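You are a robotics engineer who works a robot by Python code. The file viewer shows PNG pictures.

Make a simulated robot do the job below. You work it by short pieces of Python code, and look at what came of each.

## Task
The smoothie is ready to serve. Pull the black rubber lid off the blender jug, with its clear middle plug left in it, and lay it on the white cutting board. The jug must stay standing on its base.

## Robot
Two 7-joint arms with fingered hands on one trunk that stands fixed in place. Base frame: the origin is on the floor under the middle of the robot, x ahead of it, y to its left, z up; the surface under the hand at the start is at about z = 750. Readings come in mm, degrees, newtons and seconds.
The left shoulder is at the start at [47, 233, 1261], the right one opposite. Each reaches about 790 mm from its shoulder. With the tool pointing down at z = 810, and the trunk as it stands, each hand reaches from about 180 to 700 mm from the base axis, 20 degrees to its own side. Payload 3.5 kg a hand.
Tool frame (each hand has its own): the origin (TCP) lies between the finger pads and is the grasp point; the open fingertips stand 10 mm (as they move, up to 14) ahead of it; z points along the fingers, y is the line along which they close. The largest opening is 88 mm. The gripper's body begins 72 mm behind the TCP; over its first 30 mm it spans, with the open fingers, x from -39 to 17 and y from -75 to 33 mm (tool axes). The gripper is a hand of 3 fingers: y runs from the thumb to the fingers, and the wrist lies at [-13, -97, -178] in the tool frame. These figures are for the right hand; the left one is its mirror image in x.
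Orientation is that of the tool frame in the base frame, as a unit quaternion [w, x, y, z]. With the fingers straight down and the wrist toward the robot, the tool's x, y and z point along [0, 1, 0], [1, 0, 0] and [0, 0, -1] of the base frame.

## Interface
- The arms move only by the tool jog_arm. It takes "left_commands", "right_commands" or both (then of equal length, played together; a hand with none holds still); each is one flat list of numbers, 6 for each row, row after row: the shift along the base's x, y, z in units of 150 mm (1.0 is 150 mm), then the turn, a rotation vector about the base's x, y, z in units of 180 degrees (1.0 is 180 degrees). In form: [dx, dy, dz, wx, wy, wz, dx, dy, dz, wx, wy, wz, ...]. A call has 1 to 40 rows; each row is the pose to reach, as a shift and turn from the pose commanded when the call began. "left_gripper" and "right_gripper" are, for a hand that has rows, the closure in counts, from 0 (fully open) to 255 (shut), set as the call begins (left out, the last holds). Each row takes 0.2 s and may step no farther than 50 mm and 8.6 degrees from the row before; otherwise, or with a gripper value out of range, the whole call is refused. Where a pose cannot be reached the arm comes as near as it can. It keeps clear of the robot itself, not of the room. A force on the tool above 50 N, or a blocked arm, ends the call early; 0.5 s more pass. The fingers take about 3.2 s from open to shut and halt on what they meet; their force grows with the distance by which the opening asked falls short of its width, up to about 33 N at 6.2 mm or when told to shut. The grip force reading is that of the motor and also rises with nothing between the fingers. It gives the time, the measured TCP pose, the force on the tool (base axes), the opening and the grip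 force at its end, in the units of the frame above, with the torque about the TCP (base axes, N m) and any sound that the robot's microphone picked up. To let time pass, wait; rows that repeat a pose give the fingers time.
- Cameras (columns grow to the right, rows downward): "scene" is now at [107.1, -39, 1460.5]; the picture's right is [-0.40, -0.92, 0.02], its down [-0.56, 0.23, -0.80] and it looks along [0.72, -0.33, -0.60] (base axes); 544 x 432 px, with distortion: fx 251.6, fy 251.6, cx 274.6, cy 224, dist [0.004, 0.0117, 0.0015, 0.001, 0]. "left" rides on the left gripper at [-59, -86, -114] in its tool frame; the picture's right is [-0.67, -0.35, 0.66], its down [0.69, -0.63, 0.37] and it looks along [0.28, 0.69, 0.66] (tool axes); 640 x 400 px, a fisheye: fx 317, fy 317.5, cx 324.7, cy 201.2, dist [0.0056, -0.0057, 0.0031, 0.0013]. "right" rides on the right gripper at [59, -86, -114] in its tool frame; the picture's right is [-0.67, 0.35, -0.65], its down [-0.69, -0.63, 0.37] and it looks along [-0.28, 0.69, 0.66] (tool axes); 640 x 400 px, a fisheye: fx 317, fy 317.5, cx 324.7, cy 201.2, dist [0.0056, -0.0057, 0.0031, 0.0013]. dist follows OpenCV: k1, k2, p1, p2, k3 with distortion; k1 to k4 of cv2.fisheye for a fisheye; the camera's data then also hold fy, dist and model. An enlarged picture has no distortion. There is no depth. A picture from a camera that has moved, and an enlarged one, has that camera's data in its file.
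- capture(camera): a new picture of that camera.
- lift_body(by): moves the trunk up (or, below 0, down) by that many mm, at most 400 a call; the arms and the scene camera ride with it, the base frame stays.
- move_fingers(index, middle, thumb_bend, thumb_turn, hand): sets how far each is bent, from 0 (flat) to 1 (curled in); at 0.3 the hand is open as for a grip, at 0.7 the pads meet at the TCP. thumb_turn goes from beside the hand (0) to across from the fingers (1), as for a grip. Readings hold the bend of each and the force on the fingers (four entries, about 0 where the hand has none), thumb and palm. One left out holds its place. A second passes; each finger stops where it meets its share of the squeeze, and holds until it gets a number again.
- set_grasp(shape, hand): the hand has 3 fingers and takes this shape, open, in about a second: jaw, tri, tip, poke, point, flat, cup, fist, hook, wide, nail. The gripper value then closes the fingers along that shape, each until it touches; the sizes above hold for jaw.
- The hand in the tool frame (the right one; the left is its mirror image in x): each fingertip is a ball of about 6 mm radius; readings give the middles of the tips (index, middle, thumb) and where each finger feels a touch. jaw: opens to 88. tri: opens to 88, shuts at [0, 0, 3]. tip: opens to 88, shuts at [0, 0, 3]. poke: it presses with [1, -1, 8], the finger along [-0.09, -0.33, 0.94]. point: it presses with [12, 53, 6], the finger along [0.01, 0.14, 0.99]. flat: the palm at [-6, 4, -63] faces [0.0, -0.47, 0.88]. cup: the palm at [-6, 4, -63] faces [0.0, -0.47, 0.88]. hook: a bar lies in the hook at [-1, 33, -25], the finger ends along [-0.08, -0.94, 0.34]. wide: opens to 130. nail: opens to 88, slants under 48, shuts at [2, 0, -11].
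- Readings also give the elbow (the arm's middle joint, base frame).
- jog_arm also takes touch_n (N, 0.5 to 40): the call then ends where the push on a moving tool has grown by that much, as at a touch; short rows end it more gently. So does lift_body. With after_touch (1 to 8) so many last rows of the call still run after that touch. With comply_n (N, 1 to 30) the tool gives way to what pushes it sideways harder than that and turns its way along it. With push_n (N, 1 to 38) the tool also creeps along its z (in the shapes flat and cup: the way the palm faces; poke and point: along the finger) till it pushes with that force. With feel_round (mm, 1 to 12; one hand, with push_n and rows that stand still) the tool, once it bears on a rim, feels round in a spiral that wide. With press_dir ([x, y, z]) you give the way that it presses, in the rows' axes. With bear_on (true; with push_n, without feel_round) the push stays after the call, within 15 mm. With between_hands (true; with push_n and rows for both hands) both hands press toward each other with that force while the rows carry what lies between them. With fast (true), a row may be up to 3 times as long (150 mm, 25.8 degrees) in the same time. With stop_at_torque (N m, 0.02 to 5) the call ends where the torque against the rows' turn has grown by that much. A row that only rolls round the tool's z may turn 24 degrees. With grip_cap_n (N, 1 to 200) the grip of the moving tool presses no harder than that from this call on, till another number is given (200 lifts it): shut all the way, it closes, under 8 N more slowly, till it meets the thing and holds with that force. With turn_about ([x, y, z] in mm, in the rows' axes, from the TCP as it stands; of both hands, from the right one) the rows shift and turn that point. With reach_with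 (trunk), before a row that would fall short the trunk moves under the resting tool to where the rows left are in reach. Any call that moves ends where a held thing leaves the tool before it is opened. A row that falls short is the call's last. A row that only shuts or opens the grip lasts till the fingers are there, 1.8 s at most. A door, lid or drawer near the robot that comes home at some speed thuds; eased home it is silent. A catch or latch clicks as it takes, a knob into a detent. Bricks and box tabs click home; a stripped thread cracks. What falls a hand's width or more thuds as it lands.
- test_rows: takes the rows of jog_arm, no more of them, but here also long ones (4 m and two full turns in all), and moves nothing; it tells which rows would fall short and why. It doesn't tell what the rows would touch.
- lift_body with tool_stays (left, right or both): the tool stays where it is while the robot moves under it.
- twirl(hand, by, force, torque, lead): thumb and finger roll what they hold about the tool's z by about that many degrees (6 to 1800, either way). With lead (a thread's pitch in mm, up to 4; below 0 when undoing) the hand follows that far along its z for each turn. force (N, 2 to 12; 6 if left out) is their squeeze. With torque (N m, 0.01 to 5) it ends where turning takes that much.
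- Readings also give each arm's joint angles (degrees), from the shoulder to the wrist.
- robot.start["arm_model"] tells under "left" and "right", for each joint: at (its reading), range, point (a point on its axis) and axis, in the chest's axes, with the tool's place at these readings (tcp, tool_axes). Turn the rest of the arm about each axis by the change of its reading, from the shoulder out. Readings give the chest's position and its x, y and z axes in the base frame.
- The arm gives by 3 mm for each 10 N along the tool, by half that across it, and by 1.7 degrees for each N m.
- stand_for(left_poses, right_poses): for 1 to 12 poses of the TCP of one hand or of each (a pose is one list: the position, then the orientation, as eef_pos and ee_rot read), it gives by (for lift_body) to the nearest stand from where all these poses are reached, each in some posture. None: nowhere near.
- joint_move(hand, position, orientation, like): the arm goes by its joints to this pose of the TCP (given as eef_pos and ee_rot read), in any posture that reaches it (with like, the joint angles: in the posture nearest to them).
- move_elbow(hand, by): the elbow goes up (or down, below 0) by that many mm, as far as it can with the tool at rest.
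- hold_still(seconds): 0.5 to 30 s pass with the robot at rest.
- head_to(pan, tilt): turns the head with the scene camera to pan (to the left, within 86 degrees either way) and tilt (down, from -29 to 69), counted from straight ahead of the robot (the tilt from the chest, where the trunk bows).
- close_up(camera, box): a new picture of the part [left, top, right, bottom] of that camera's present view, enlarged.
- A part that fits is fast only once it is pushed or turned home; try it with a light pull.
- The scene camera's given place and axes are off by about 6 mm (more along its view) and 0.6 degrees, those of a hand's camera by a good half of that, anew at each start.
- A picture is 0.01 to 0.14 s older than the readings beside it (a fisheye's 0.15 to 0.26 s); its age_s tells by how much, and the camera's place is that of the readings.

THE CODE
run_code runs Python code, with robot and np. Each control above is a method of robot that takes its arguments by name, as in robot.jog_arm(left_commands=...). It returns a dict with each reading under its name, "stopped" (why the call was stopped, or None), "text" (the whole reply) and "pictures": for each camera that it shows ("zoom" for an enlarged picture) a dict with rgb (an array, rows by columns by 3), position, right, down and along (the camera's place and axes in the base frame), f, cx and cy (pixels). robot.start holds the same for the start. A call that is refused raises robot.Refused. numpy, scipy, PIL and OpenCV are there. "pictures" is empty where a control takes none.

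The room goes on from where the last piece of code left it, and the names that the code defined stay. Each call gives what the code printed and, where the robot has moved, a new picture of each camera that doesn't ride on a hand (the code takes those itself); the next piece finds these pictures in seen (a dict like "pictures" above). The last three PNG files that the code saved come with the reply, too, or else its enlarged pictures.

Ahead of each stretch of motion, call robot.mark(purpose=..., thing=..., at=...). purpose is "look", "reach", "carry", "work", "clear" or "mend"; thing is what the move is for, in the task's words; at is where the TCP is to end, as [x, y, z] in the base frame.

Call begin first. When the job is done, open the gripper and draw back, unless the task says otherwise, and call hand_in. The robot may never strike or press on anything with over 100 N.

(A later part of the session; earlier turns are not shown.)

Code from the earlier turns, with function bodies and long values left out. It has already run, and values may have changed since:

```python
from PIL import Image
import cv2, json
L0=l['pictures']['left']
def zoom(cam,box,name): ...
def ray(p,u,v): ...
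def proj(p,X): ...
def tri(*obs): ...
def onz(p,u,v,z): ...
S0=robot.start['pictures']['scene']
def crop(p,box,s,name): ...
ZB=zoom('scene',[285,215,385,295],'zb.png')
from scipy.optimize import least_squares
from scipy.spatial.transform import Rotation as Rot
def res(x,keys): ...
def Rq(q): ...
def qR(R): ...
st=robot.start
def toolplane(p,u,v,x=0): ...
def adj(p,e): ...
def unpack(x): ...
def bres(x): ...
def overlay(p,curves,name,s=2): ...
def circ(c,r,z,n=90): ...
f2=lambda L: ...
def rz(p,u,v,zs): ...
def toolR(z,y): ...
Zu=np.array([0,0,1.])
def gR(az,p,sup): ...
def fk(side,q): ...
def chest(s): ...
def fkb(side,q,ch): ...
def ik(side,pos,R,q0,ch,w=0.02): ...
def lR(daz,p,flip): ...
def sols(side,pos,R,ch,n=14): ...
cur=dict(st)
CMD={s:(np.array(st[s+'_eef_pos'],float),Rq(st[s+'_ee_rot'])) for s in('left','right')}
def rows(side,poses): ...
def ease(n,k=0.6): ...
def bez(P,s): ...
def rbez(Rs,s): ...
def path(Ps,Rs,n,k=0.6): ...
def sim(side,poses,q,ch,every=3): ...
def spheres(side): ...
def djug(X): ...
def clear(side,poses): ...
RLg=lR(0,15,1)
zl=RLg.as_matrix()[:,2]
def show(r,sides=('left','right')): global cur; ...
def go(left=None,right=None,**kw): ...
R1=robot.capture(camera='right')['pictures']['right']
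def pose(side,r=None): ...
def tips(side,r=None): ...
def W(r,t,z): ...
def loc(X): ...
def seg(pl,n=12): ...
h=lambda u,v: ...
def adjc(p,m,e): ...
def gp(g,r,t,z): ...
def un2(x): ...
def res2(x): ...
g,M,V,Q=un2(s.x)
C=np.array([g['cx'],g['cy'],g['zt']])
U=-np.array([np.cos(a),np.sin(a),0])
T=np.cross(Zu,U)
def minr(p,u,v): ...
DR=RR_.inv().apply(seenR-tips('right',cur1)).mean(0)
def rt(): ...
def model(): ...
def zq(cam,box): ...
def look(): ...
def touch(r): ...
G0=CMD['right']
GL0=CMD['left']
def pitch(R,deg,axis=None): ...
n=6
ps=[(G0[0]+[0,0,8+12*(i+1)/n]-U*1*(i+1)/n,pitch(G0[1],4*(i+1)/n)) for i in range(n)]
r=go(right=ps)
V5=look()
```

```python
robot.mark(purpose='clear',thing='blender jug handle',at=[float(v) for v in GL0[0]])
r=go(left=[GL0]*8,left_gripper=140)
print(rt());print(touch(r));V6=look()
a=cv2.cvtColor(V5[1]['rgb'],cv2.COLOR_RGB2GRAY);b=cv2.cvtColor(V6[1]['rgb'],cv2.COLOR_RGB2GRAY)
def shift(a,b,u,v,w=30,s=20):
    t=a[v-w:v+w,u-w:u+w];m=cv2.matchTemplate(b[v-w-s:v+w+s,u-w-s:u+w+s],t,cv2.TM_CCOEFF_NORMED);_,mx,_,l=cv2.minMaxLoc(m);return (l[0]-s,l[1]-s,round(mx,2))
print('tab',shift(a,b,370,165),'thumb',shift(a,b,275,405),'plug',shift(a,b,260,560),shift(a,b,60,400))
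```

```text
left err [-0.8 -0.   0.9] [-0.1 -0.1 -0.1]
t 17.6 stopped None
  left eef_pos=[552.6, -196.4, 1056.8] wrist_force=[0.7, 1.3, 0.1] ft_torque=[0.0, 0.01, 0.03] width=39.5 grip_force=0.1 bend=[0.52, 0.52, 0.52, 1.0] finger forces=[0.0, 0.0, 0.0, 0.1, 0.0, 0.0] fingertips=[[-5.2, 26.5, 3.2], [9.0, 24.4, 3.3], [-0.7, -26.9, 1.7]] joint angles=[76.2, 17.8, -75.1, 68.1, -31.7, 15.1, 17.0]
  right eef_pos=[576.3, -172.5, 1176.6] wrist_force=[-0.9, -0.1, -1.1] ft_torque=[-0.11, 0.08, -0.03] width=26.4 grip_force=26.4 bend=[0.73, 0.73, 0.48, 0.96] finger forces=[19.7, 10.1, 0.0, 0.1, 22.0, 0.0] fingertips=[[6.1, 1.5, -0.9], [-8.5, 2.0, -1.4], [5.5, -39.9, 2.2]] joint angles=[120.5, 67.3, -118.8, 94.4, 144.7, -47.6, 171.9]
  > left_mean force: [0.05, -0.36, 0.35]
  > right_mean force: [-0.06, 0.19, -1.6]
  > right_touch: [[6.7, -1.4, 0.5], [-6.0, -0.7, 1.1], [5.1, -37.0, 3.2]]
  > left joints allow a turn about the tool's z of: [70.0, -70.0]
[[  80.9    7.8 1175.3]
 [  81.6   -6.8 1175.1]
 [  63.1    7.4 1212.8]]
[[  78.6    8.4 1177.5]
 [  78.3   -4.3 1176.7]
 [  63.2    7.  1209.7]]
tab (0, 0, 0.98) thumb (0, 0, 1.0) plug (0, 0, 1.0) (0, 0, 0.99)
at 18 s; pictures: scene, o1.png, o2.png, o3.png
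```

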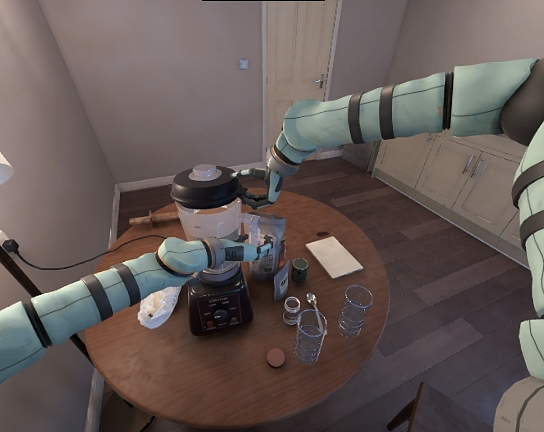

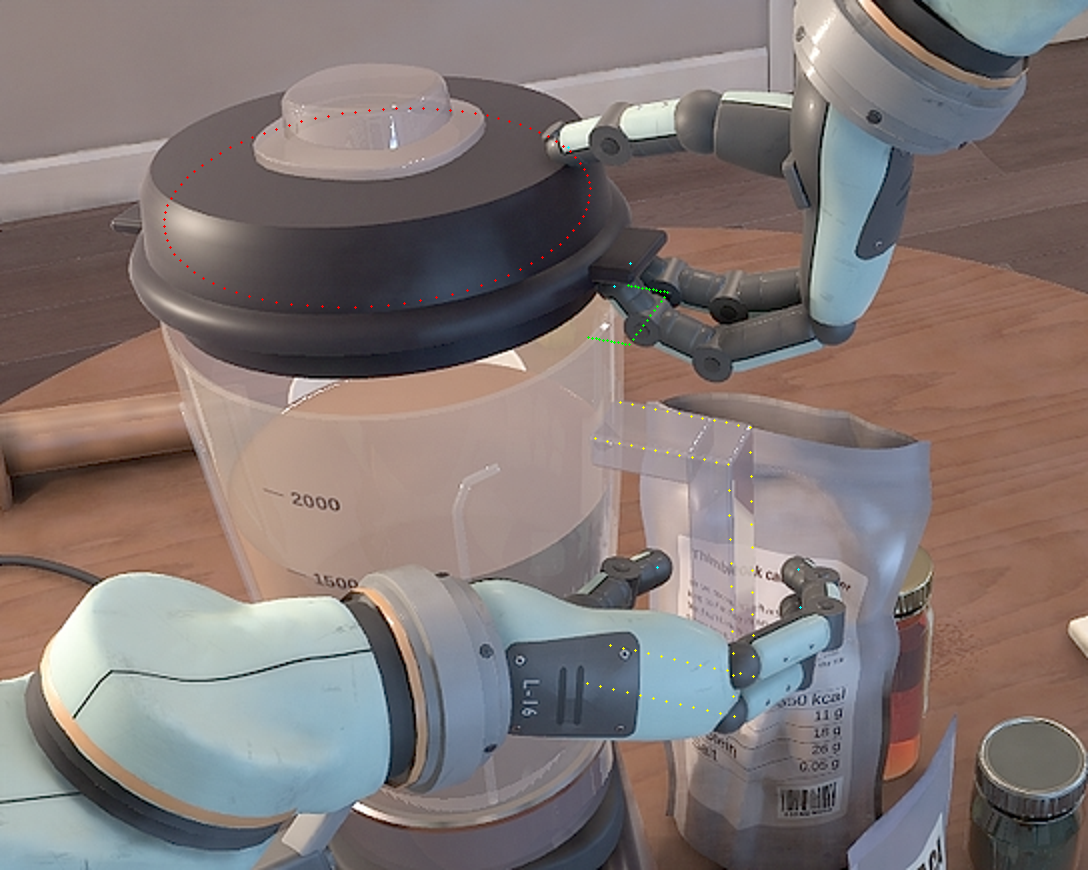

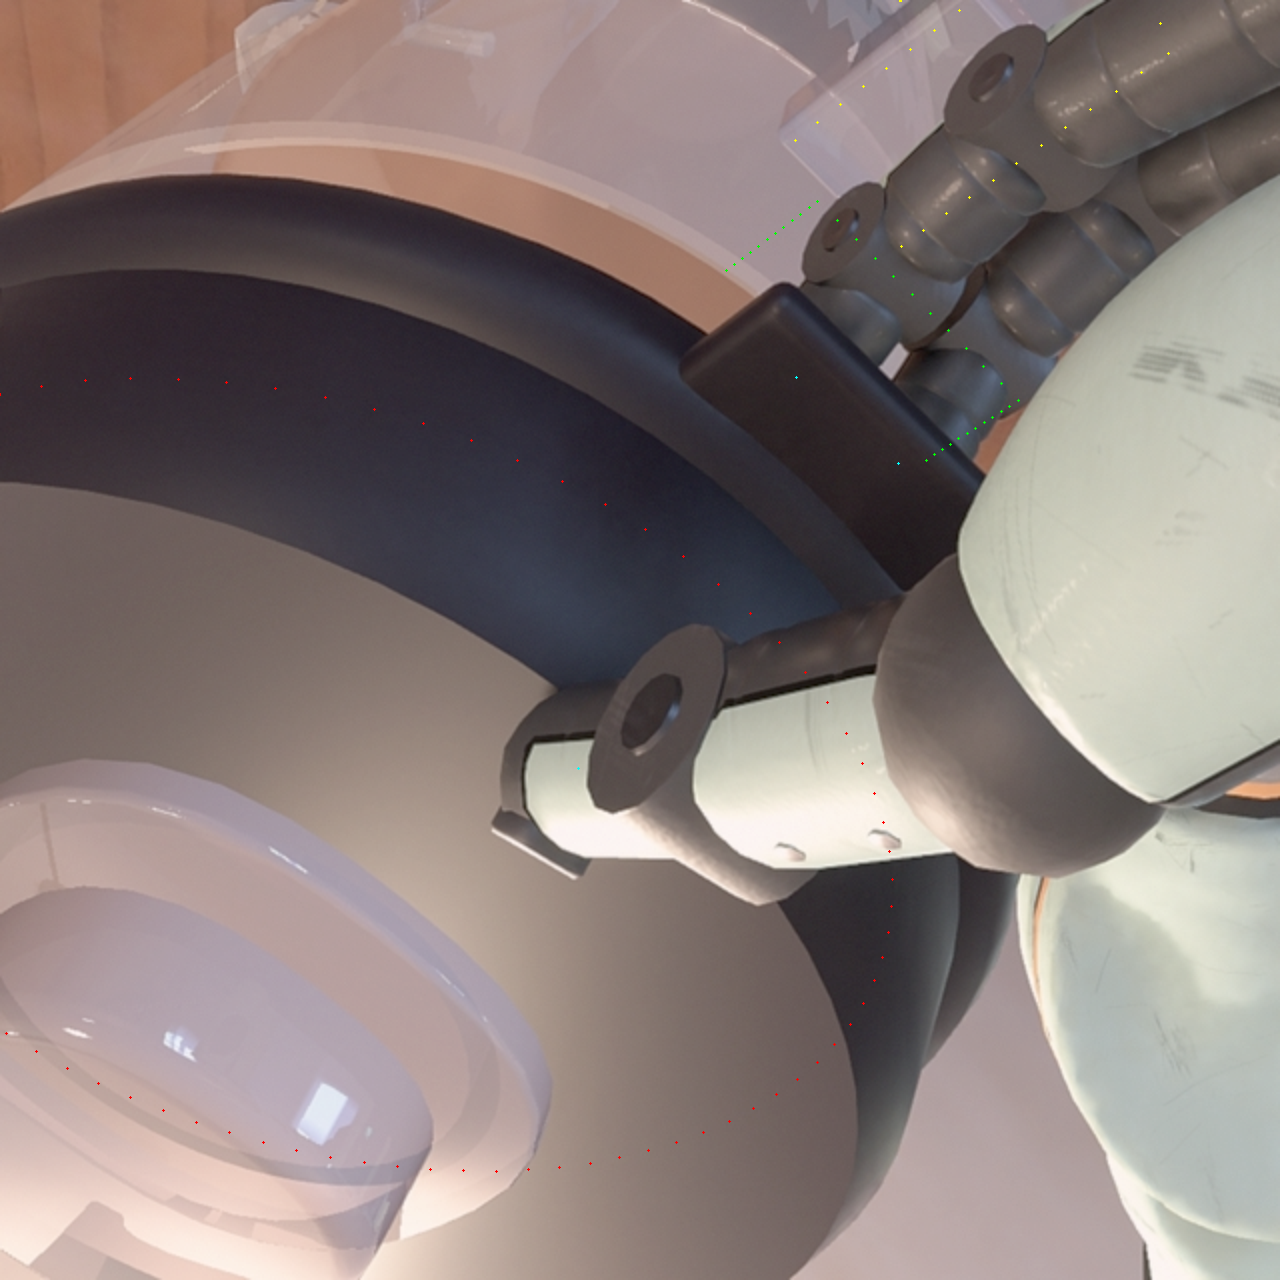

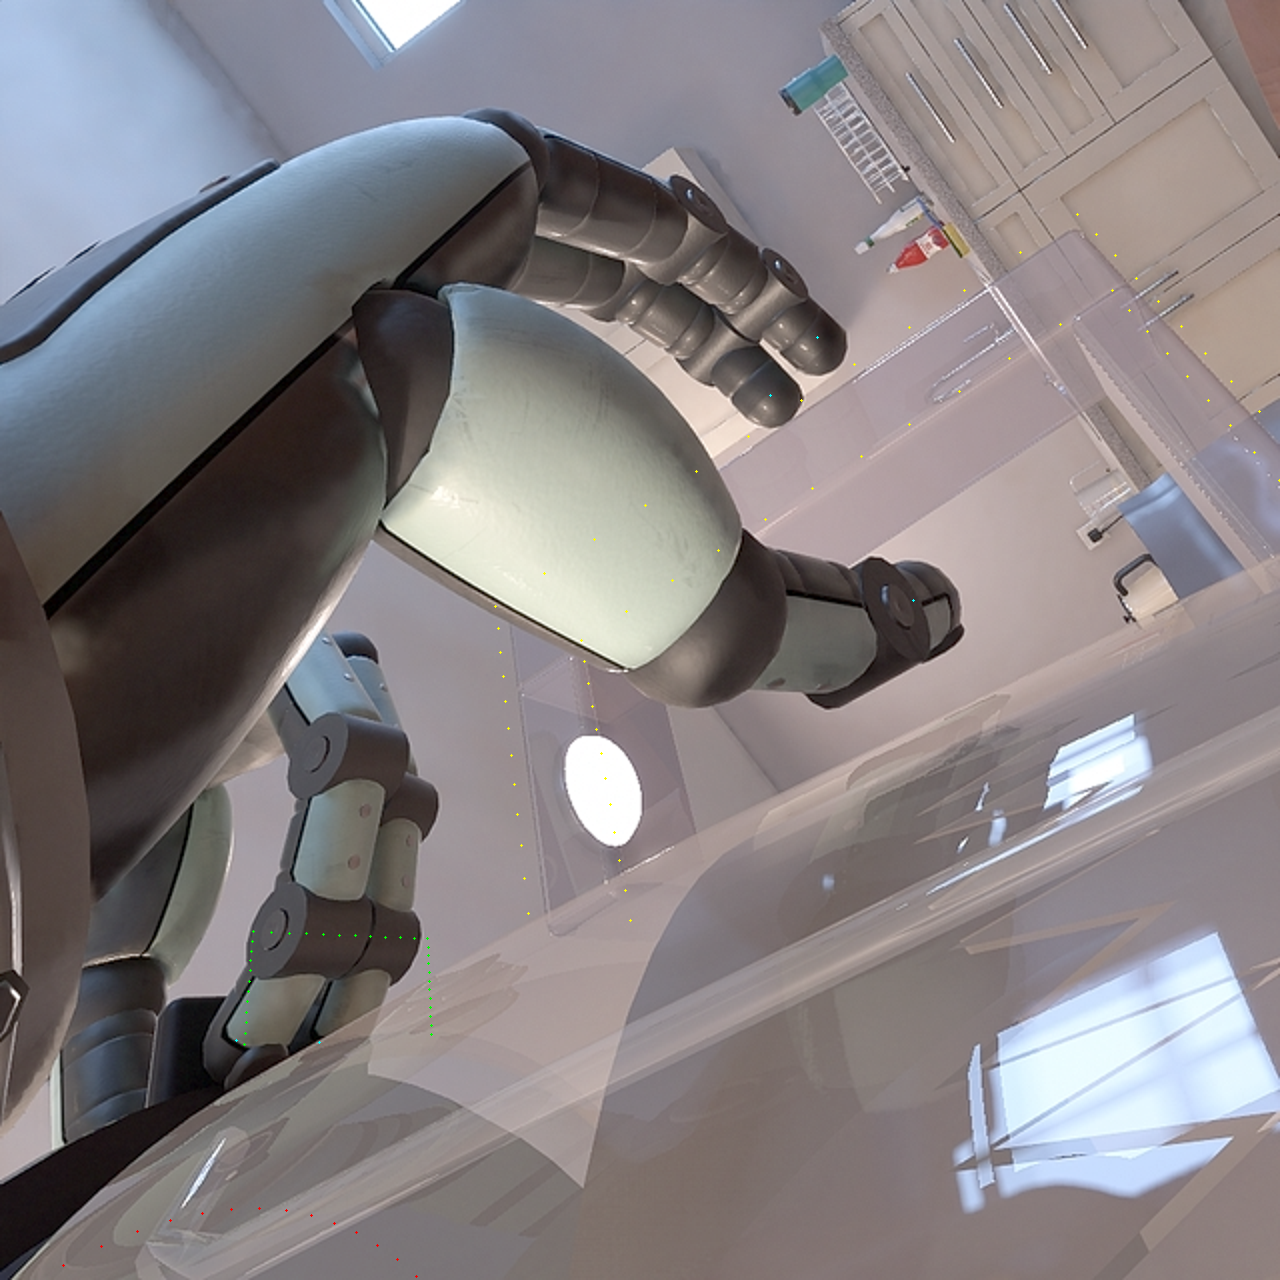

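```python
def fitlid(tops,corners,x0):
    def f(x):
        R=Rot.from_rotvec(x[3:]);n=R.apply(Zu);r=[]
        for p,pp in tops:
            for u,v in pp:
                o,d=ray(p,u,v);X=o+d*((x[:3]-o)@n)/(d@n);r.append((np.linalg.norm(X-x[:3])-65.9)*0.7)
        for p,(u,v),L in corners:
            o,d=ray(p,u,v);r+=list(np.cross(d,x[:3]+R.apply(L)-o))
        return r
    s=least_squares(f,x0);print('rms',np.std(s.fun).round(2));return s.x[:3],Rot.from_rotvec(s.x[3:])
# lid frame: origin top centre, x = U (to the held tab), y = T
Rl0=Rot.from_matrix(np.c_[U,T,Zu])
cl,Rl=fitlid([(V6[0],f2([(150,180),(175,207),(250,225),(350,225),(450,207),(520,185),(560,105),(500,83),(250,97),(180,135)])),(V6[1],f2([(2,482),(200,517),(350,570),(500,652),(555,688),(780,902),(830,1000),(857,1130),(845,1210),(803,1277)]))],
 [(V6[0],h(629,274),[89.4,-16.2,-27.5]),(V6[0],h(666,235),[89.4,16.2,-27.5]),(V6[1],h(786,281),[89.6,16.4,-30.7]),(V6[0],h(110,223),[-89.4,-16.2,-27.5])],np.r_[C+[0,0,18],Rl0.as_rotvec()])
n=Rl.apply(Zu);print(loc(cl),'tilt U,T',np.degrees(n@U).round(1),np.degrees(n@T).round(1),'rot',np.degrees((Rl*Rl0.inv()).as_rotvec()).round(1))
pR,RR_=pose('right');lid_t=RR_.inv().apply(cl-pR);Rlid_t=RR_.inv()*Rl
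def level(R):
    n=(R*Rlid_t).apply(Zu);ax=np.cross(n,Zu);return Rot.from_rotvec(ax/np.linalg.norm(ax)*np.arcsin(np.linalg.norm(ax)))*R
Rlev=level(CMD['right'][1]);print(Rlev.as_matrix().round(3))
sk=np.array([[66.5*np.cos(a),66.5*np.sin(a),-48.3] for a in np.linspace(0,6.28,24)])
print('skirt z',(cl+Rl.apply(sk))[:,2].min(),(cl+Rl.apply(sk))[:,2].max())
BC=np.array([669.3,-558.8,761])
for az in (5,10,15,20):
    Rp=Rot.from_euler('z',az-g['az'],degrees=True)*Rlev
    Pp=np.array([655,-558.8,761+48.3])-Rp.apply(lid_t)
    p0=CMD['right'][0]
    pc=path([p0,p0+[0,0,90],p0+[0,-60,60],Pp+[0,0,480],Pp+[0,0,340]],[CMD['right'][1],Rlev,Rlev,Rp,Rp],30)
    print(az,Pp.round(1),robot.test_rows(right_commands=rows('right',pc))['text'],robot.stand_for(right_poses=[list(Pp)+qR(Rp)])['text'])
```

```text
rms 0.94
[[-1.0000e+00  1.1000e+00  1.2068e+03]] tilt U,T -3.3 5.4 rot [1.1 6.3 2. ]
[[ 0.764 -0.134  0.631]
 [-0.639 -0.289  0.713]
 [ 0.087 -0.948 -0.307]]
skirt z 1151.4756638981319 1166.1727593490184
5 [ 576.1 -570.4  774.8] every row is in reach
right fingertips at the last pose, as now bent (base frame): [[574.0, -575.0, 1117.0], [572.0, -561.0, 1116.0], [589.0, -569.0, 1155.0]] by: -200.0
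10 [ 577.4 -577.2  774.8] every row is in reach
right fingertips at the last pose, as now bent (base frame): [[576.0, -582.0, 1117.0], [572.0, -568.0, 1116.0], [591.0, -575.0, 1155.0]] by: -300.0
15 [ 579.3 -583.9  774.8] every row is in reach
right fingertips at the last pose, as now bent (base frame): [[579.0, -588.0, 1117.0], [574.0, -575.0, 1116.0], [592.0, -580.0, 1155.0]] by: -300.0
20 [ 581.8 -590.4  774.8] every row is in reach
right fingertips at the last pose, as now bent (base frame): [[581.0, -595.0, 1117.0], [576.0, -582.0, 1116.0], [595.0, -586.0, 1155.0]] by: -300.0
at 18 s; pictures: scene
```

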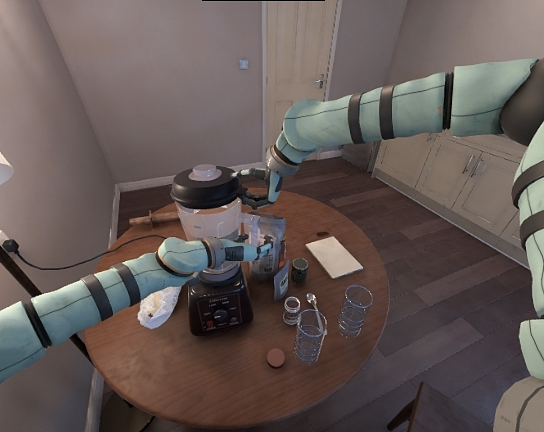

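```python
KN={}
for nme,a_,b_ in [('pip',(711,362),(320,748)),('dip',(637,328),(272,925)),('mcp',(835,330),(355,655))]:
    X,e=tri((V6[0],*h(*a_)),(V6[2],*h(*b_)));KN[nme]=RR_.inv().apply(X-pR);print(nme,e,loc(X),'tool',KN[nme].round(1),'in lid frame (z from skirt bottom)',(Rl.inv().apply(X-cl)+[0,0,48.3]).round(1))
o,d=ray(V6[1],*h(990,75));o=RR_.inv().apply(o-pR);d=RR_.inv().apply(d)
for x in (12,15,18):
    X=o+d*(x-o[0])/d[0];print('idx pip',X.round(1),(Rl.inv().apply(pR+RR_.apply(X)-cl)+[0,0,48.3]).round(1))
Lend=np.array([470,110,1230.]);RLend=rbez([RLg,Rq(st['left_ee_rot'])],0.4)
pl=path([GL0[0],GL0[0]-zl*110,GL0[0]-zl*230+U*25,np.array([400,60,1170.]),Lend],[RLg,RLg,RLg,RLend],34,0.8)
print(clear('left',pl))
az=12
Rp=Rot.from_euler('z',az-g['az'],degrees=True)*Rlev
Pp=np.array([655,-558.8,761+48.3])-Rp.apply(lid_t)
p0=CMD['right'][0]
pc=path([p0,p0+[0,0,70],p0+[0,0,70],p0+[0,-90,60],Pp+[0,30,450],Pp+[0,0,330]],[CMD['right'][1],Rlev,Rlev,Rlev,Rp,Rp],34,0.8)
for p,R in pc[::2]:
    c=p+R.apply(lid_t);S_=c+(R*Rlid_t).apply(sk);print(c.round(0),round(np.linalg.norm((c-C)[:2])),round(S_[:,2].min()))
print(robot.test_rows(left_commands=rows('left',pl),right_commands=rows('right',pc))['text'])
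```

```text
pip [0.5, 0.5] [[ 114.8  -11.  1156.2]] tool [-14.1  31.5 -24.6] in lid frame (z from skirt bottom) [112.4 -10.8  -9.8]
dip [0.9, 0.9] [[  91.1  -11.5 1164.2]] tool [-14.6  15.5  -5.4] in lid frame (z from skirt bottom) [ 89.2 -11.3  -0.5]
mcp [3.0, 3.0] [[ 146.9    6.7 1166.6]] tool [  3.3  33.3 -58.4] in lid frame (z from skirt bottom) [145.7   4.8   0.4]
idx pip [ 12.   28.4 -22.9] [110.6  15.1  -5.1]
idx pip [ 15.   20.8 -28.8] [114.   17.1   4.2]
idx pip [ 18.   13.2 -34.7] [117.4  19.2  13.5]
[-7, -6, -8, -8, -5, 1, 8, 17, 27, 38, 48, 59, 70, 82, 95, 108, 120, 130, 140, 146, 151, 153, 152, 151, 150, 149, 149, 149, 149, 149, 148, 148, 148, 148]
[ 627. -111. 1208.] 3 1153
[ 627. -111. 1217.] 3 1163
[ 627. -111. 1229.] 3 1177
[ 626. -113. 1242.] 4 1190
[ 626. -117. 1253.] 8 1202
[ 626. -127. 1261.] 18 1212
[ 627. -145. 1267.] 36 1217
[ 629. -175. 1268.] 66 1219
[ 632. -216. 1266.] 108 1218
[ 637. -269. 1261.] 161 1212
[ 642. -331. 1251.] 222 1203
[ 646. -394. 1238.] 286 1190
[ 650. -452. 1221.] 344 1172
[ 653. -499. 1201.] 392 1152
[ 654. -532. 1179.] 424 1131
[ 655. -550. 1159.] 442 1111
[ 655. -557. 1144.] 450 1096
every row is in reach
left fingertips at the last pose, as now bent (base frame): [[472.0, 85.0, 1236.0], [481.0, 92.0, 1245.0], [466.0, 135.0, 1219.0]]
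right fingertips at the last pose, as now bent (base frame): [[577.0, -584.0, 1107.0], [573.0, -571.0, 1106.0], [591.0, -577.0, 1145.0]]
at 18 s; pictures: scene
```

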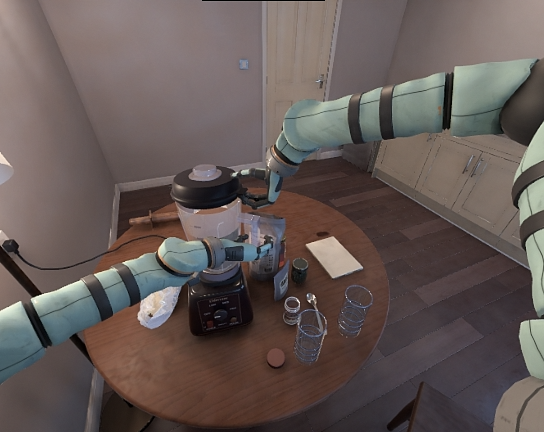

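```python
Pp=np.array([650,-558.8,761+48.3])-Rp.apply(lid_t)
pc=path([p0,p0+[0,0,70],p0+[0,0,70],p0+[0,-90,60],Pp+[0,30,450],Pp+[0,0,330]],[CMD['right'][1],Rlev,Rlev,Rlev,Rp,Rp],34,0.8)
robot.mark(purpose='carry',thing='black rubber lid',at=[float(v) for v in Pp])
r=go(left=pl,right=pc)
print(r['right_elbow'],r['left_elbow'],r['trunk travel left (down, up)'])
def slip():
    z=adjc(zq('right',[170,170,400,400]),M['R'],V['R1']);b2=cv2.cvtColor(z['rgb'],cv2.COLOR_RGB2GRAY)
    print('tab',shift(b,b2,370,175),'thumb',shift(b,b2,275,405),'plug',shift(b,b2,260,560),shift(b,b2,60,400));return z
z=slip();Image.fromarray(z['rgb']).save('a.png')
R2=robot.capture(camera='right')['pictures']['right'];Image.fromarray(R2['rgb']).save('r2.png')
```

```text
left err [-54.2 -76.7 -61.8] [  9.4 -19.9 -26.3]
right err [  1.7 155.6 102. ] [ 0.1  0.4 15.5]
t 22.9 stopped stopped in row 25 (left hand): the arm was blocked; the commanded pose is now the measured one
  left eef_pos=[415.8, 33.3, 1168.2] wrist_force=[0.0, 1.3, -0.4] ft_torque=[-0.03, 0.01, -0.01] width=39.5 grip_force=0.0 bend=[0.52, 0.52, 0.51, 1.0] finger forces=[0.1, 0.0, 0.0, 0.1, 0.1, 0.1] fingertips=[[-5.2, 26.5, 3.2], [9.0, 24.4, 3.3], [-0.7, -26.9, 1.7]] joint angles=[84.5, 74.3, -83.8, 138.0, -6.1, -20.1, 42.5]
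  right eef_pos=[574.8, -424.3, 1206.8] wrist_force=[0.4, 0.5, -1.9] ft_torque=[-0.07, 0.16, 0.02] width=25.9 grip_force=28.2 bend=[0.73, 0.73, 0.48, 0.96] finger forces=[23.4, 10.5, 0.0, 0.0, 22.1, 0.1] fingertips=[[6.1, 1.5, -0.9], [-8.1, 1.9, -2.8], [5.5, -39.9, 2.2]] joint angles=[123.8, 89.9, -126.7, 86.9, 139.5, -53.9, 170.3]
  > right_touch: [[6.3, -0.5, 1.0], [-5.5, -2.3, 1.0], [5.1, -36.6, 3.4]]
  > left joints allow a turn about the tool's z of: [90.0, -130.0]
  > right joints allow a turn about the tool's z of: [20.0, -20.0]
  > the left forearm leant on something, up to 20 N
  > stops so far: 1
  > stopped in row 25 (left hand): the arm was blocked; the commanded pose is now the measured one
[149.8, -485.8, 1389.9] [236.5, 467.4, 1303.2] [-316.0, 139.0]
tab (-2, 1, 0.97) thumb (-1, 0, 0.96) plug (9, 3, 0.84) (-1, 3, 0.96)
at 23 s; pictures: scene, a.png, r2.png
```

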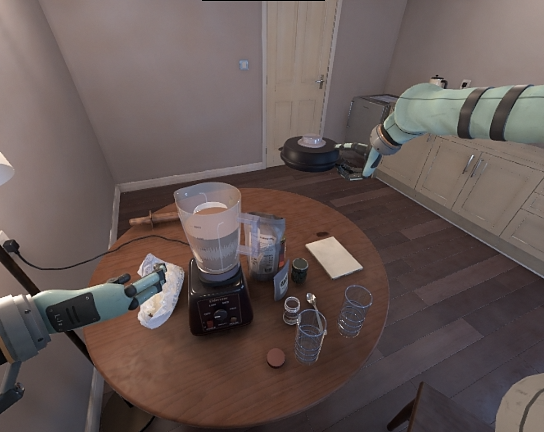

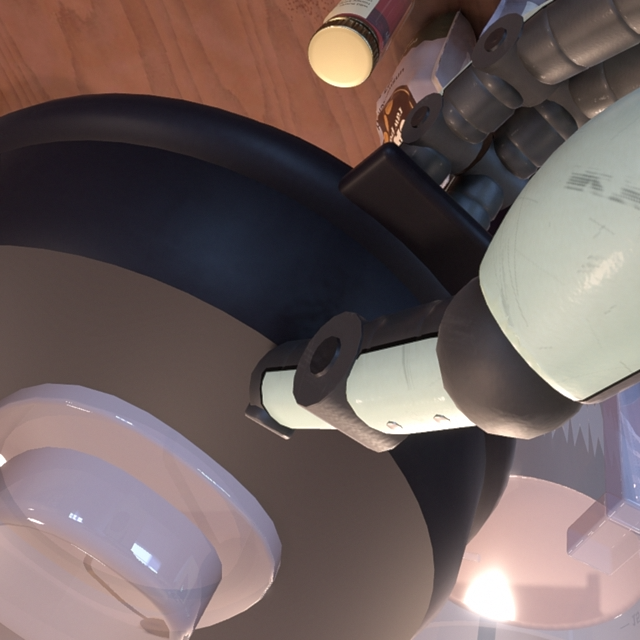

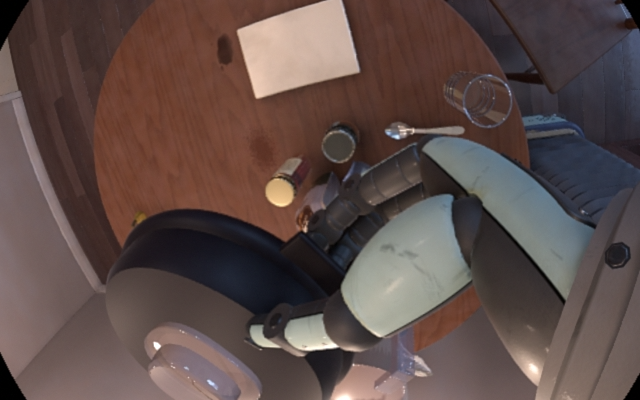

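```python
S2=adjc(seen['scene'],M['S'],V['S1'])
print('wall foot',[onz(S2,*q,0) for q in [(120,192),(116,240),(103,380),(98,430)]])
L2=robot.capture(camera='left')['pictures']['left'];Image.fromarray(L2['rgb']).save('l2.png')
print({k:v for k,v in L2.items() if k in('position','right','down','along')})
Zw=zoom('scene',[0,130,200,432],'w.png')
print('lamp shade',tri((S0,14,172),(L0,71,167)))
print('socket',onz(S2,10,245,1000))
ps=fkb('left',cur['left_joint angles'],chest(cur))[2];print(ps.round(0))
```

```text
wall foot [array([3047.6,  516.5,    0. ]), array([2160.8,  514.6,    0. ]), array([967.9, 513.3,   0. ]), array([748.3, 511.6,   0. ])]
{'position': array([ 326.7,  155.5, 1142.1]), 'right': array([ 0.3756,  0.0236, -0.9265]), 'down': array([0.8311, 0.4338, 0.348 ]), 'along': array([ 0.4101, -0.9007,  0.1433])}
w.png 1.45 times; it has an f, cx and cy of its own {'position': [106.4, -39.2, 1461.2], 'right': [-0.4022, -0.9153, 0.0211], 'down': [-0.5592, 0.2273, -0.7973], 'along': [0.7249, -0.3324, -0.6033], 'f': 365.7, 'cx': 403.8, 'cy': 136.6, 'age_s': 0.089} (435, 544, 3)
lamp shade (array([ 450.8,   64.1, 1372.3]), [54.6, 54.6])
socket [ 833.2  377.7 1000. ]
[[  25.  174. 1239.]
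 [  46.  236. 1256.]
 [  95.  310. 1271.]
 [ 235.  467. 1302.]
 [ 277.  384. 1279.]
 [ 306.  198. 1231.]
 [ 330.  149. 1221.]]
at 23 s; pictures: l2.png, w.png
```

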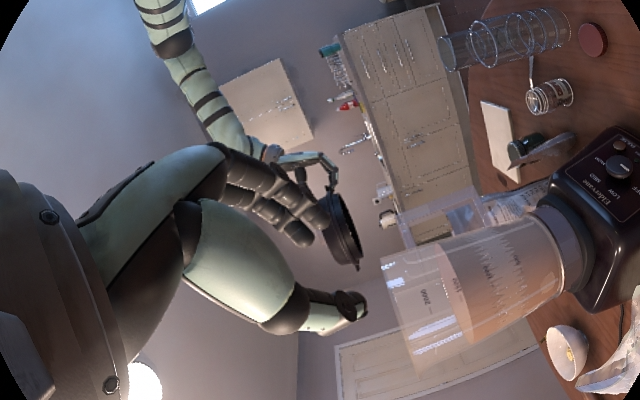

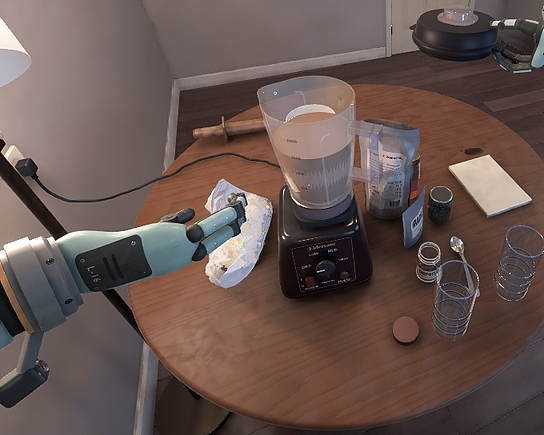

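```python
print('lamp foot',onz(S2,128,408,0))
pL,RL_=CMD['left'];RLs=Rq(st['left_ee_rot'])
pl=path([pL,pL+[45,-20,25],np.array([515,40,1250.])],[RL_,RLs],13,0.6)
print(np.degrees((RLs*RL_.inv()).magnitude()),clear('left',pl))
def maxy(p,R,sh=np.array([46,236,1256.])):
    w=p+R.apply([13,-97,-178]);d=np.linalg.norm(w-sh);e=(w-sh)/d;a=(303**2-287**2+d*d)/(2*d);rr=np.sqrt(303**2-a*a)
    return round((sh+a*e)[1]+rr*np.sqrt(1-e[1]**2))
print(maxy(pL,RL_),[maxy(*x) for x in pl],[maxy(*pl[-1],sh=np.array([46+k,236,1256.])) for k in (80,160,240)])
print(robot.test_rows(left_commands=rows('left',pl))['text'])
```

```text
lamp foot [783.3 393.7   0. ]
118.67966697515598 [147, 136, 123, 109, 96, 86, 77, 72, 71, 74, 78, 83, 86]
473 [468, 460, 449, 434, 416, 398, 381, 365, 351, 339, 329, 321, 315] [335, 340, 331]
every row is in reach
left fingertips at the last pose, as now bent (base frame): [[540.0, 34.0, 1248.0], [539.0, 48.0, 1248.0], [487.0, 39.0, 1249.0]]
at 23 s; pictures: scene
```

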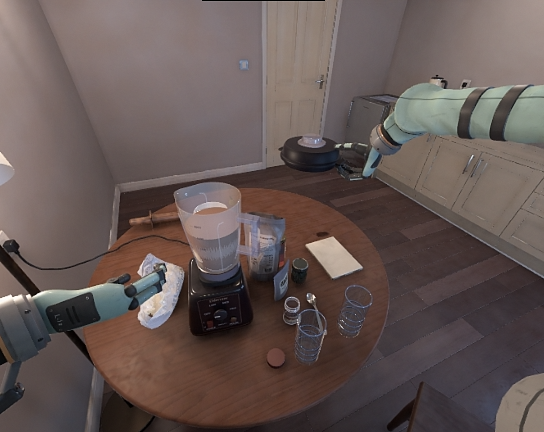

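```python
pl=path([pL,pL+[50,-25,25],np.array([515,55,1265.])],[RL_,RLs],18,0.4)
robot.mark(purpose='mend',thing='left elbow off the wall',at=[515,55,1265])
r=go(left=pl);print(r['left_elbow'])
if not r['stopped']:
    p0,R0c=CMD['right']
    pc=path([p0,Pp+[0,10,420],Pp+[0,0,320]],[R0c,Rp,Rp],13,0.9)
    t=robot.test_rows(right_commands=rows('right',pc))['text'];print(t)
    if t.startswith('every'):
        robot.mark(purpose='carry',thing='black rubber lid',at=[float(v) for v in Pp])
        r=go(right=pc);print(r['right_elbow'])
z=slip();Image.fromarray(z['rgb']).save('a.png')
R3=robot.capture(camera='right')['pictures']['right'];Image.fromarray(R3['rgb']).save('r2.png')
print('chair seat',[onz(R1,*q,450) for q in[(515,80),(603,72),(500,0)]])
```

```text
left err [ 0.1 -1.9  1. ] [ 0.1 -0.1 -0.2]
t 26.8 stopped None
  left eef_pos=[515.1, 53.1, 1266.0] wrist_force=[-0.1, 0.1, 1.4] ft_torque=[-0.02, 0.0, 0.05] width=39.5 grip_force=0.0 bend=[0.52, 0.52, 0.51, 1.0] finger forces=[0.0, 0.1, 0.0, 0.0, 0.1, 0.1] fingertips=[[-5.2, 26.5, 3.2], [9.0, 24.4, 3.3], [-0.7, -26.9, 1.7]] joint angles=[119.4, 49.9, -84.5, 94.2, 114.3, -93.4, 99.5]
  right eef_pos=[575.1, -424.4, 1206.6] wrist_force=[0.7, -0.7, -1.9] ft_torque=[-0.05, 0.12, -0.01] width=25.9 grip_force=28.1 bend=[0.73, 0.73, 0.48, 0.96] finger forces=[23.3, 10.5, 0.0, 0.0, 22.1, 0.0] fingertips=[[6.1, 1.5, -0.9], [-8.1, 1.9, -2.8], [5.5, -39.9, 2.2]] joint angles=[123.8, 90.0, -126.8, 87.1, 139.3, -53.8, 170.4]
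  > right_touch: [[6.2, -1.2, 1.4], [-5.1, -2.3, 1.5], [4.0, -37.1, 3.2]]
  > left joints allow a turn about the tool's z of: [110.0, -70.0]
  > stops so far: 1
[284.7, 325.5, 1422.8]
every row is in reach
right fingertips at the last pose, as now bent (base frame): [[573.0, -587.0, 1095.0], [568.0, -573.0, 1093.0], [587.0, -579.0, 1133.0]]
right err [ 0.9 -0.3  0.5] [-0.2  0.1  0.3]
t 30.3 stopped None
  left eef_pos=[515.0, 53.1, 1265.9] wrist_force=[0.2, 0.0, 0.8] ft_torque=[-0.04, -0.01, -0.02] width=39.5 grip_force=0.1 bend=[0.52, 0.52, 0.51, 1.0] finger forces=[0.1, 0.1, 0.0, 0.0, 0.0, 0.0] fingertips=[[-5.2, 26.5, 3.2], [9.0, 24.4, 3.3], [-0.7, -26.9, 1.7]] joint angles=[119.4, 50.0, -84.5, 94.4, 114.2, -93.4, 99.5]
  right eef_pos=[574.0, -580.2, 1095.3] wrist_force=[0.6, 0.1, -1.3] ft_torque=[-0.03, 0.12, -0.01] width=25.9 grip_force=28.5 bend=[0.73, 0.73, 0.48, 0.96] finger forces=[24.0, 10.5, 0.0, 0.1, 21.9, 0.0] fingertips=[[6.1, 1.5, -0.9], [-8.1, 1.9, -2.8], [5.5, -39.9, 2.2]] joint angles=[95.5, 89.4, -118.3, 68.9, 146.3, -41.6, 154.4]
  > right_touch: [[6.1, -1.4, 0.9], [-6.2, -2.2, 1.0], [4.7, -37.2, 2.6]]
  > right joints allow a turn about the tool's z of: [30.0, -20.0]
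  > stops so far: 1
[165.1, -499.7, 1334.5]
tab (-1, 1, 0.9) thumb (-1, 0, 0.96) plug (10, -14, 0.83) (-6, -1, 0.89)
chair seat [array([  55.6, -356.5,  450. ]), array([-283.8, -497.3,  450. ]), array([ 149.5, -564.3,  450. ])]
at 30 s; pictures: scene, a.png, r2.png
```

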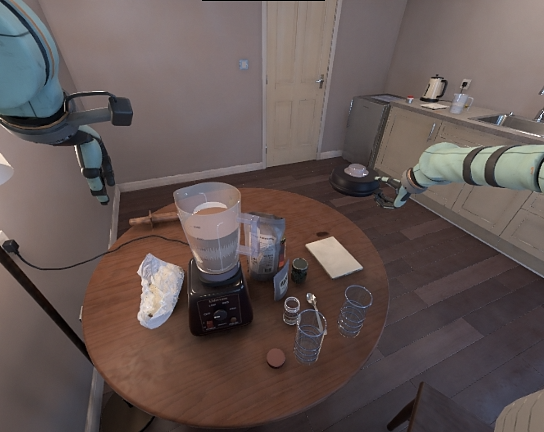

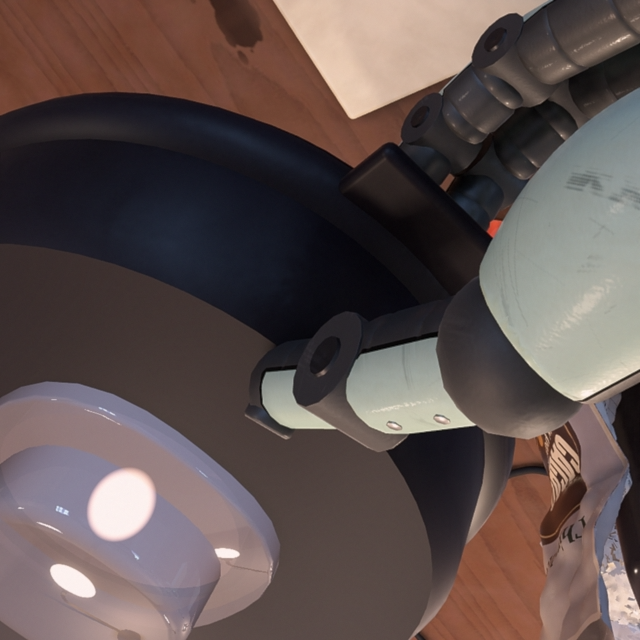

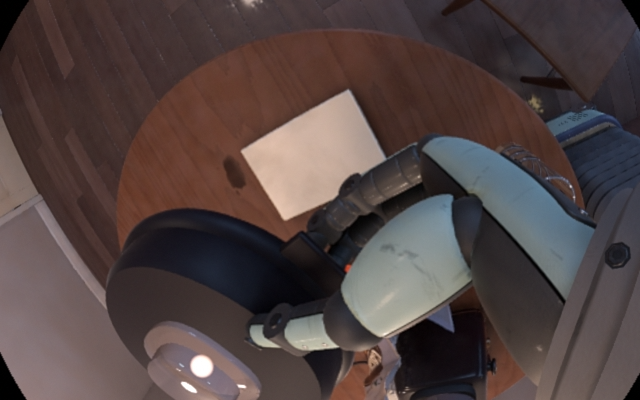

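```python
a2=adjc(R2,M['R'],np.zeros(6));a3=adjc(R3,M['R'],np.zeros(6));aZB=adjc(ZB,M['S'],V['S0'])
print([onz(a2,*q,761) for q in[(255,98),(236,30),(360,71)]]);print([onz(a3,*q,761) for q in[(284,220),(241,150),(349,89)]])
print(tri((a2,255,98),(a3,284,220),(aZB,111,159)),tri((a2,236,30),(a3,241,150),(aZB,263,115)),tri((a3,349,89),(aZB,425,283)))
r=robot.lift_body(by=-200);show(r)
for s_ in('left','right'): CMD[s_]=pose(s_)
print(r['chest position'],r['chest axes'],r['left_elbow'],r['right_elbow'],np.degrees((CMD['right'][1]*Rp.inv()).as_rotvec()).round(1))
print(robot.test_rows(right_commands=rows('right',path([CMD['right'][0],Pp],[CMD['right'][1],Rp],8)))['text'])
z=slip();Image.fromarray(z['rgb']).save('a.png')
R4=robot.capture(camera='right')['pictures']['right'];Image.fromarray(R4['rgb']).save('r2.png')
```

```text
[array([ 773.4, -492.8,  761. ]), array([ 773.2, -630.1,  761. ]), array([ 572.1, -492.9,  761. ])]
[array([ 770.3, -491.9,  761. ]), array([ 769.1, -629.9,  761. ]), array([ 571.6, -630. ,  761. ])]
(array([ 773.3, -491.8,  757. ]), [1.9, 1.4, 1.0]) (array([ 772.3, -630.5,  757.9]), [2.1, 1.4, 1.0]) (array([ 572.1, -629.8,  760. ]), [0.4, 0.4])
t 33.3 stopped None
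  left eef_pos=[513.8, 54.0, 1069.3] wrist_force=[-0.3, 0.3, 0.3] ft_torque=[-0.03, 0.01, 0.0] width=39.5 grip_force=0.1 bend=[0.52, 0.52, 0.51, 1.0] finger forces=[0.0, 0.0, 0.1, 0.0, 0.1, 0.1] fingertips=[[-5.2, 26.5, 3.2], [9.0, 24.4, 3.3], [-0.7, -26.9, 1.7]] joint angles=[141.4, 59.0, -85.4, 108.6, 122.4, -100.4, 111.4]
  right eef_pos=[571.7, -579.6, 899.1] wrist_force=[-0.1, 0.3, -1.7] ft_torque=[-0.03, 0.12, 0.04] width=25.9 grip_force=27.7 bend=[0.73, 0.73, 0.48, 0.96] finger forces=[24.1, 10.5, 0.0, 0.1, 21.9, 0.1] fingertips=[[6.1, 1.5, -0.9], [-8.1, 1.9, -2.8], [5.5, -39.9, 2.2]] joint angles=[70.6, 111.7, -71.6, 87.7, 133.6, -45.9, 164.8]
  > right_touch: [[6.3, -1.2, 1.3], [-5.9, -1.9, 1.2], [5.3, -36.7, 2.7]]
  > stops so far: 1
[62.2, -1.9, 1027.5] [[0.9544, 0.0004, -0.2985], [0.0, 1.0, 0.0015], [0.2985, -0.0015, 0.9544]] [333.6, 345.3, 1231.3] [155.7, -524.6, 1113.6] [ 0.  -0.2  0.5]
every row is in reach
right fingertips at the last pose, as now bent (base frame): [[575.0, -587.0, 771.0], [570.0, -574.0, 769.0], [589.0, -579.0, 809.0]]
tab (-1, 1, 0.97) thumb (-1, 0, 0.95) plug (10, -18, 0.78) (1, 1, 0.94)
at 33 s; pictures: scene, a.png, r2.png
```

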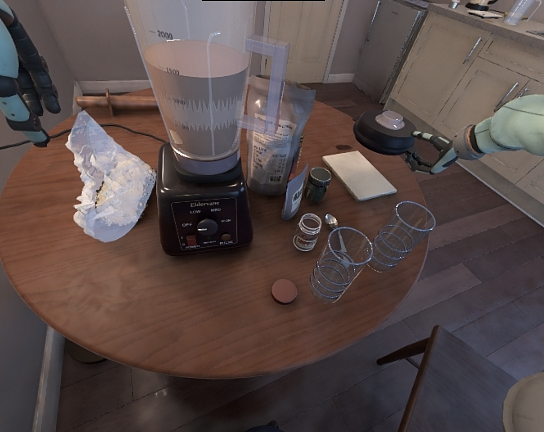

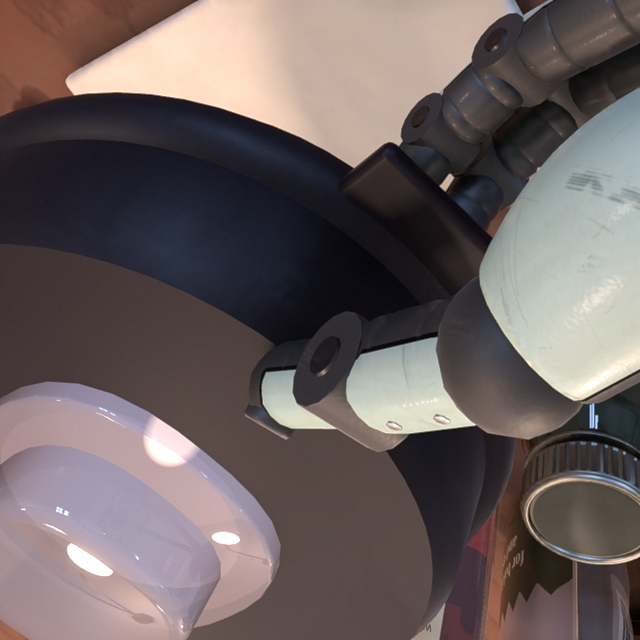

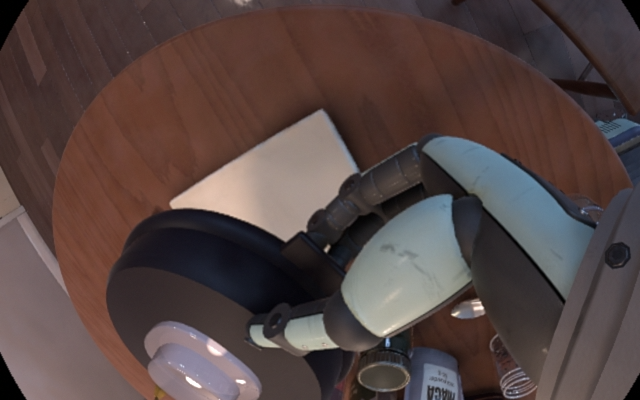

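```python
BCs=np.array([[771,-491,760],[771,-630,760],[571,-630,760],[571,-491,760],[771,-491,760.]])
def lidpose():
    p,R=pose('right');return p+R.apply(lid_t),R*Rlid_t
def model2():
    c,R=lidpose()
    return [(seg(BCs,20),'blue'),(c+R.apply(circ([0,0],65.9,0)),'red'),(c+R.apply(circ([0,0],66.5,-48.3)),'lime'),(seg(BCs[2:]-[0,0,10],20),'yellow')]
def look2(box=[310,100,470,228]):
    a=adjc(zq('scene',box),M['S'],V['S1']);b=adjc(zq('right',[110,80,430,400]),M['R'],np.zeros(6))
    overlay(a,model2(),'o1.png');overlay(b,model2(),'o2.png');return a,b
V7=look2()
```

```text
at 33 s; pictures: o1.png, o2.png
```

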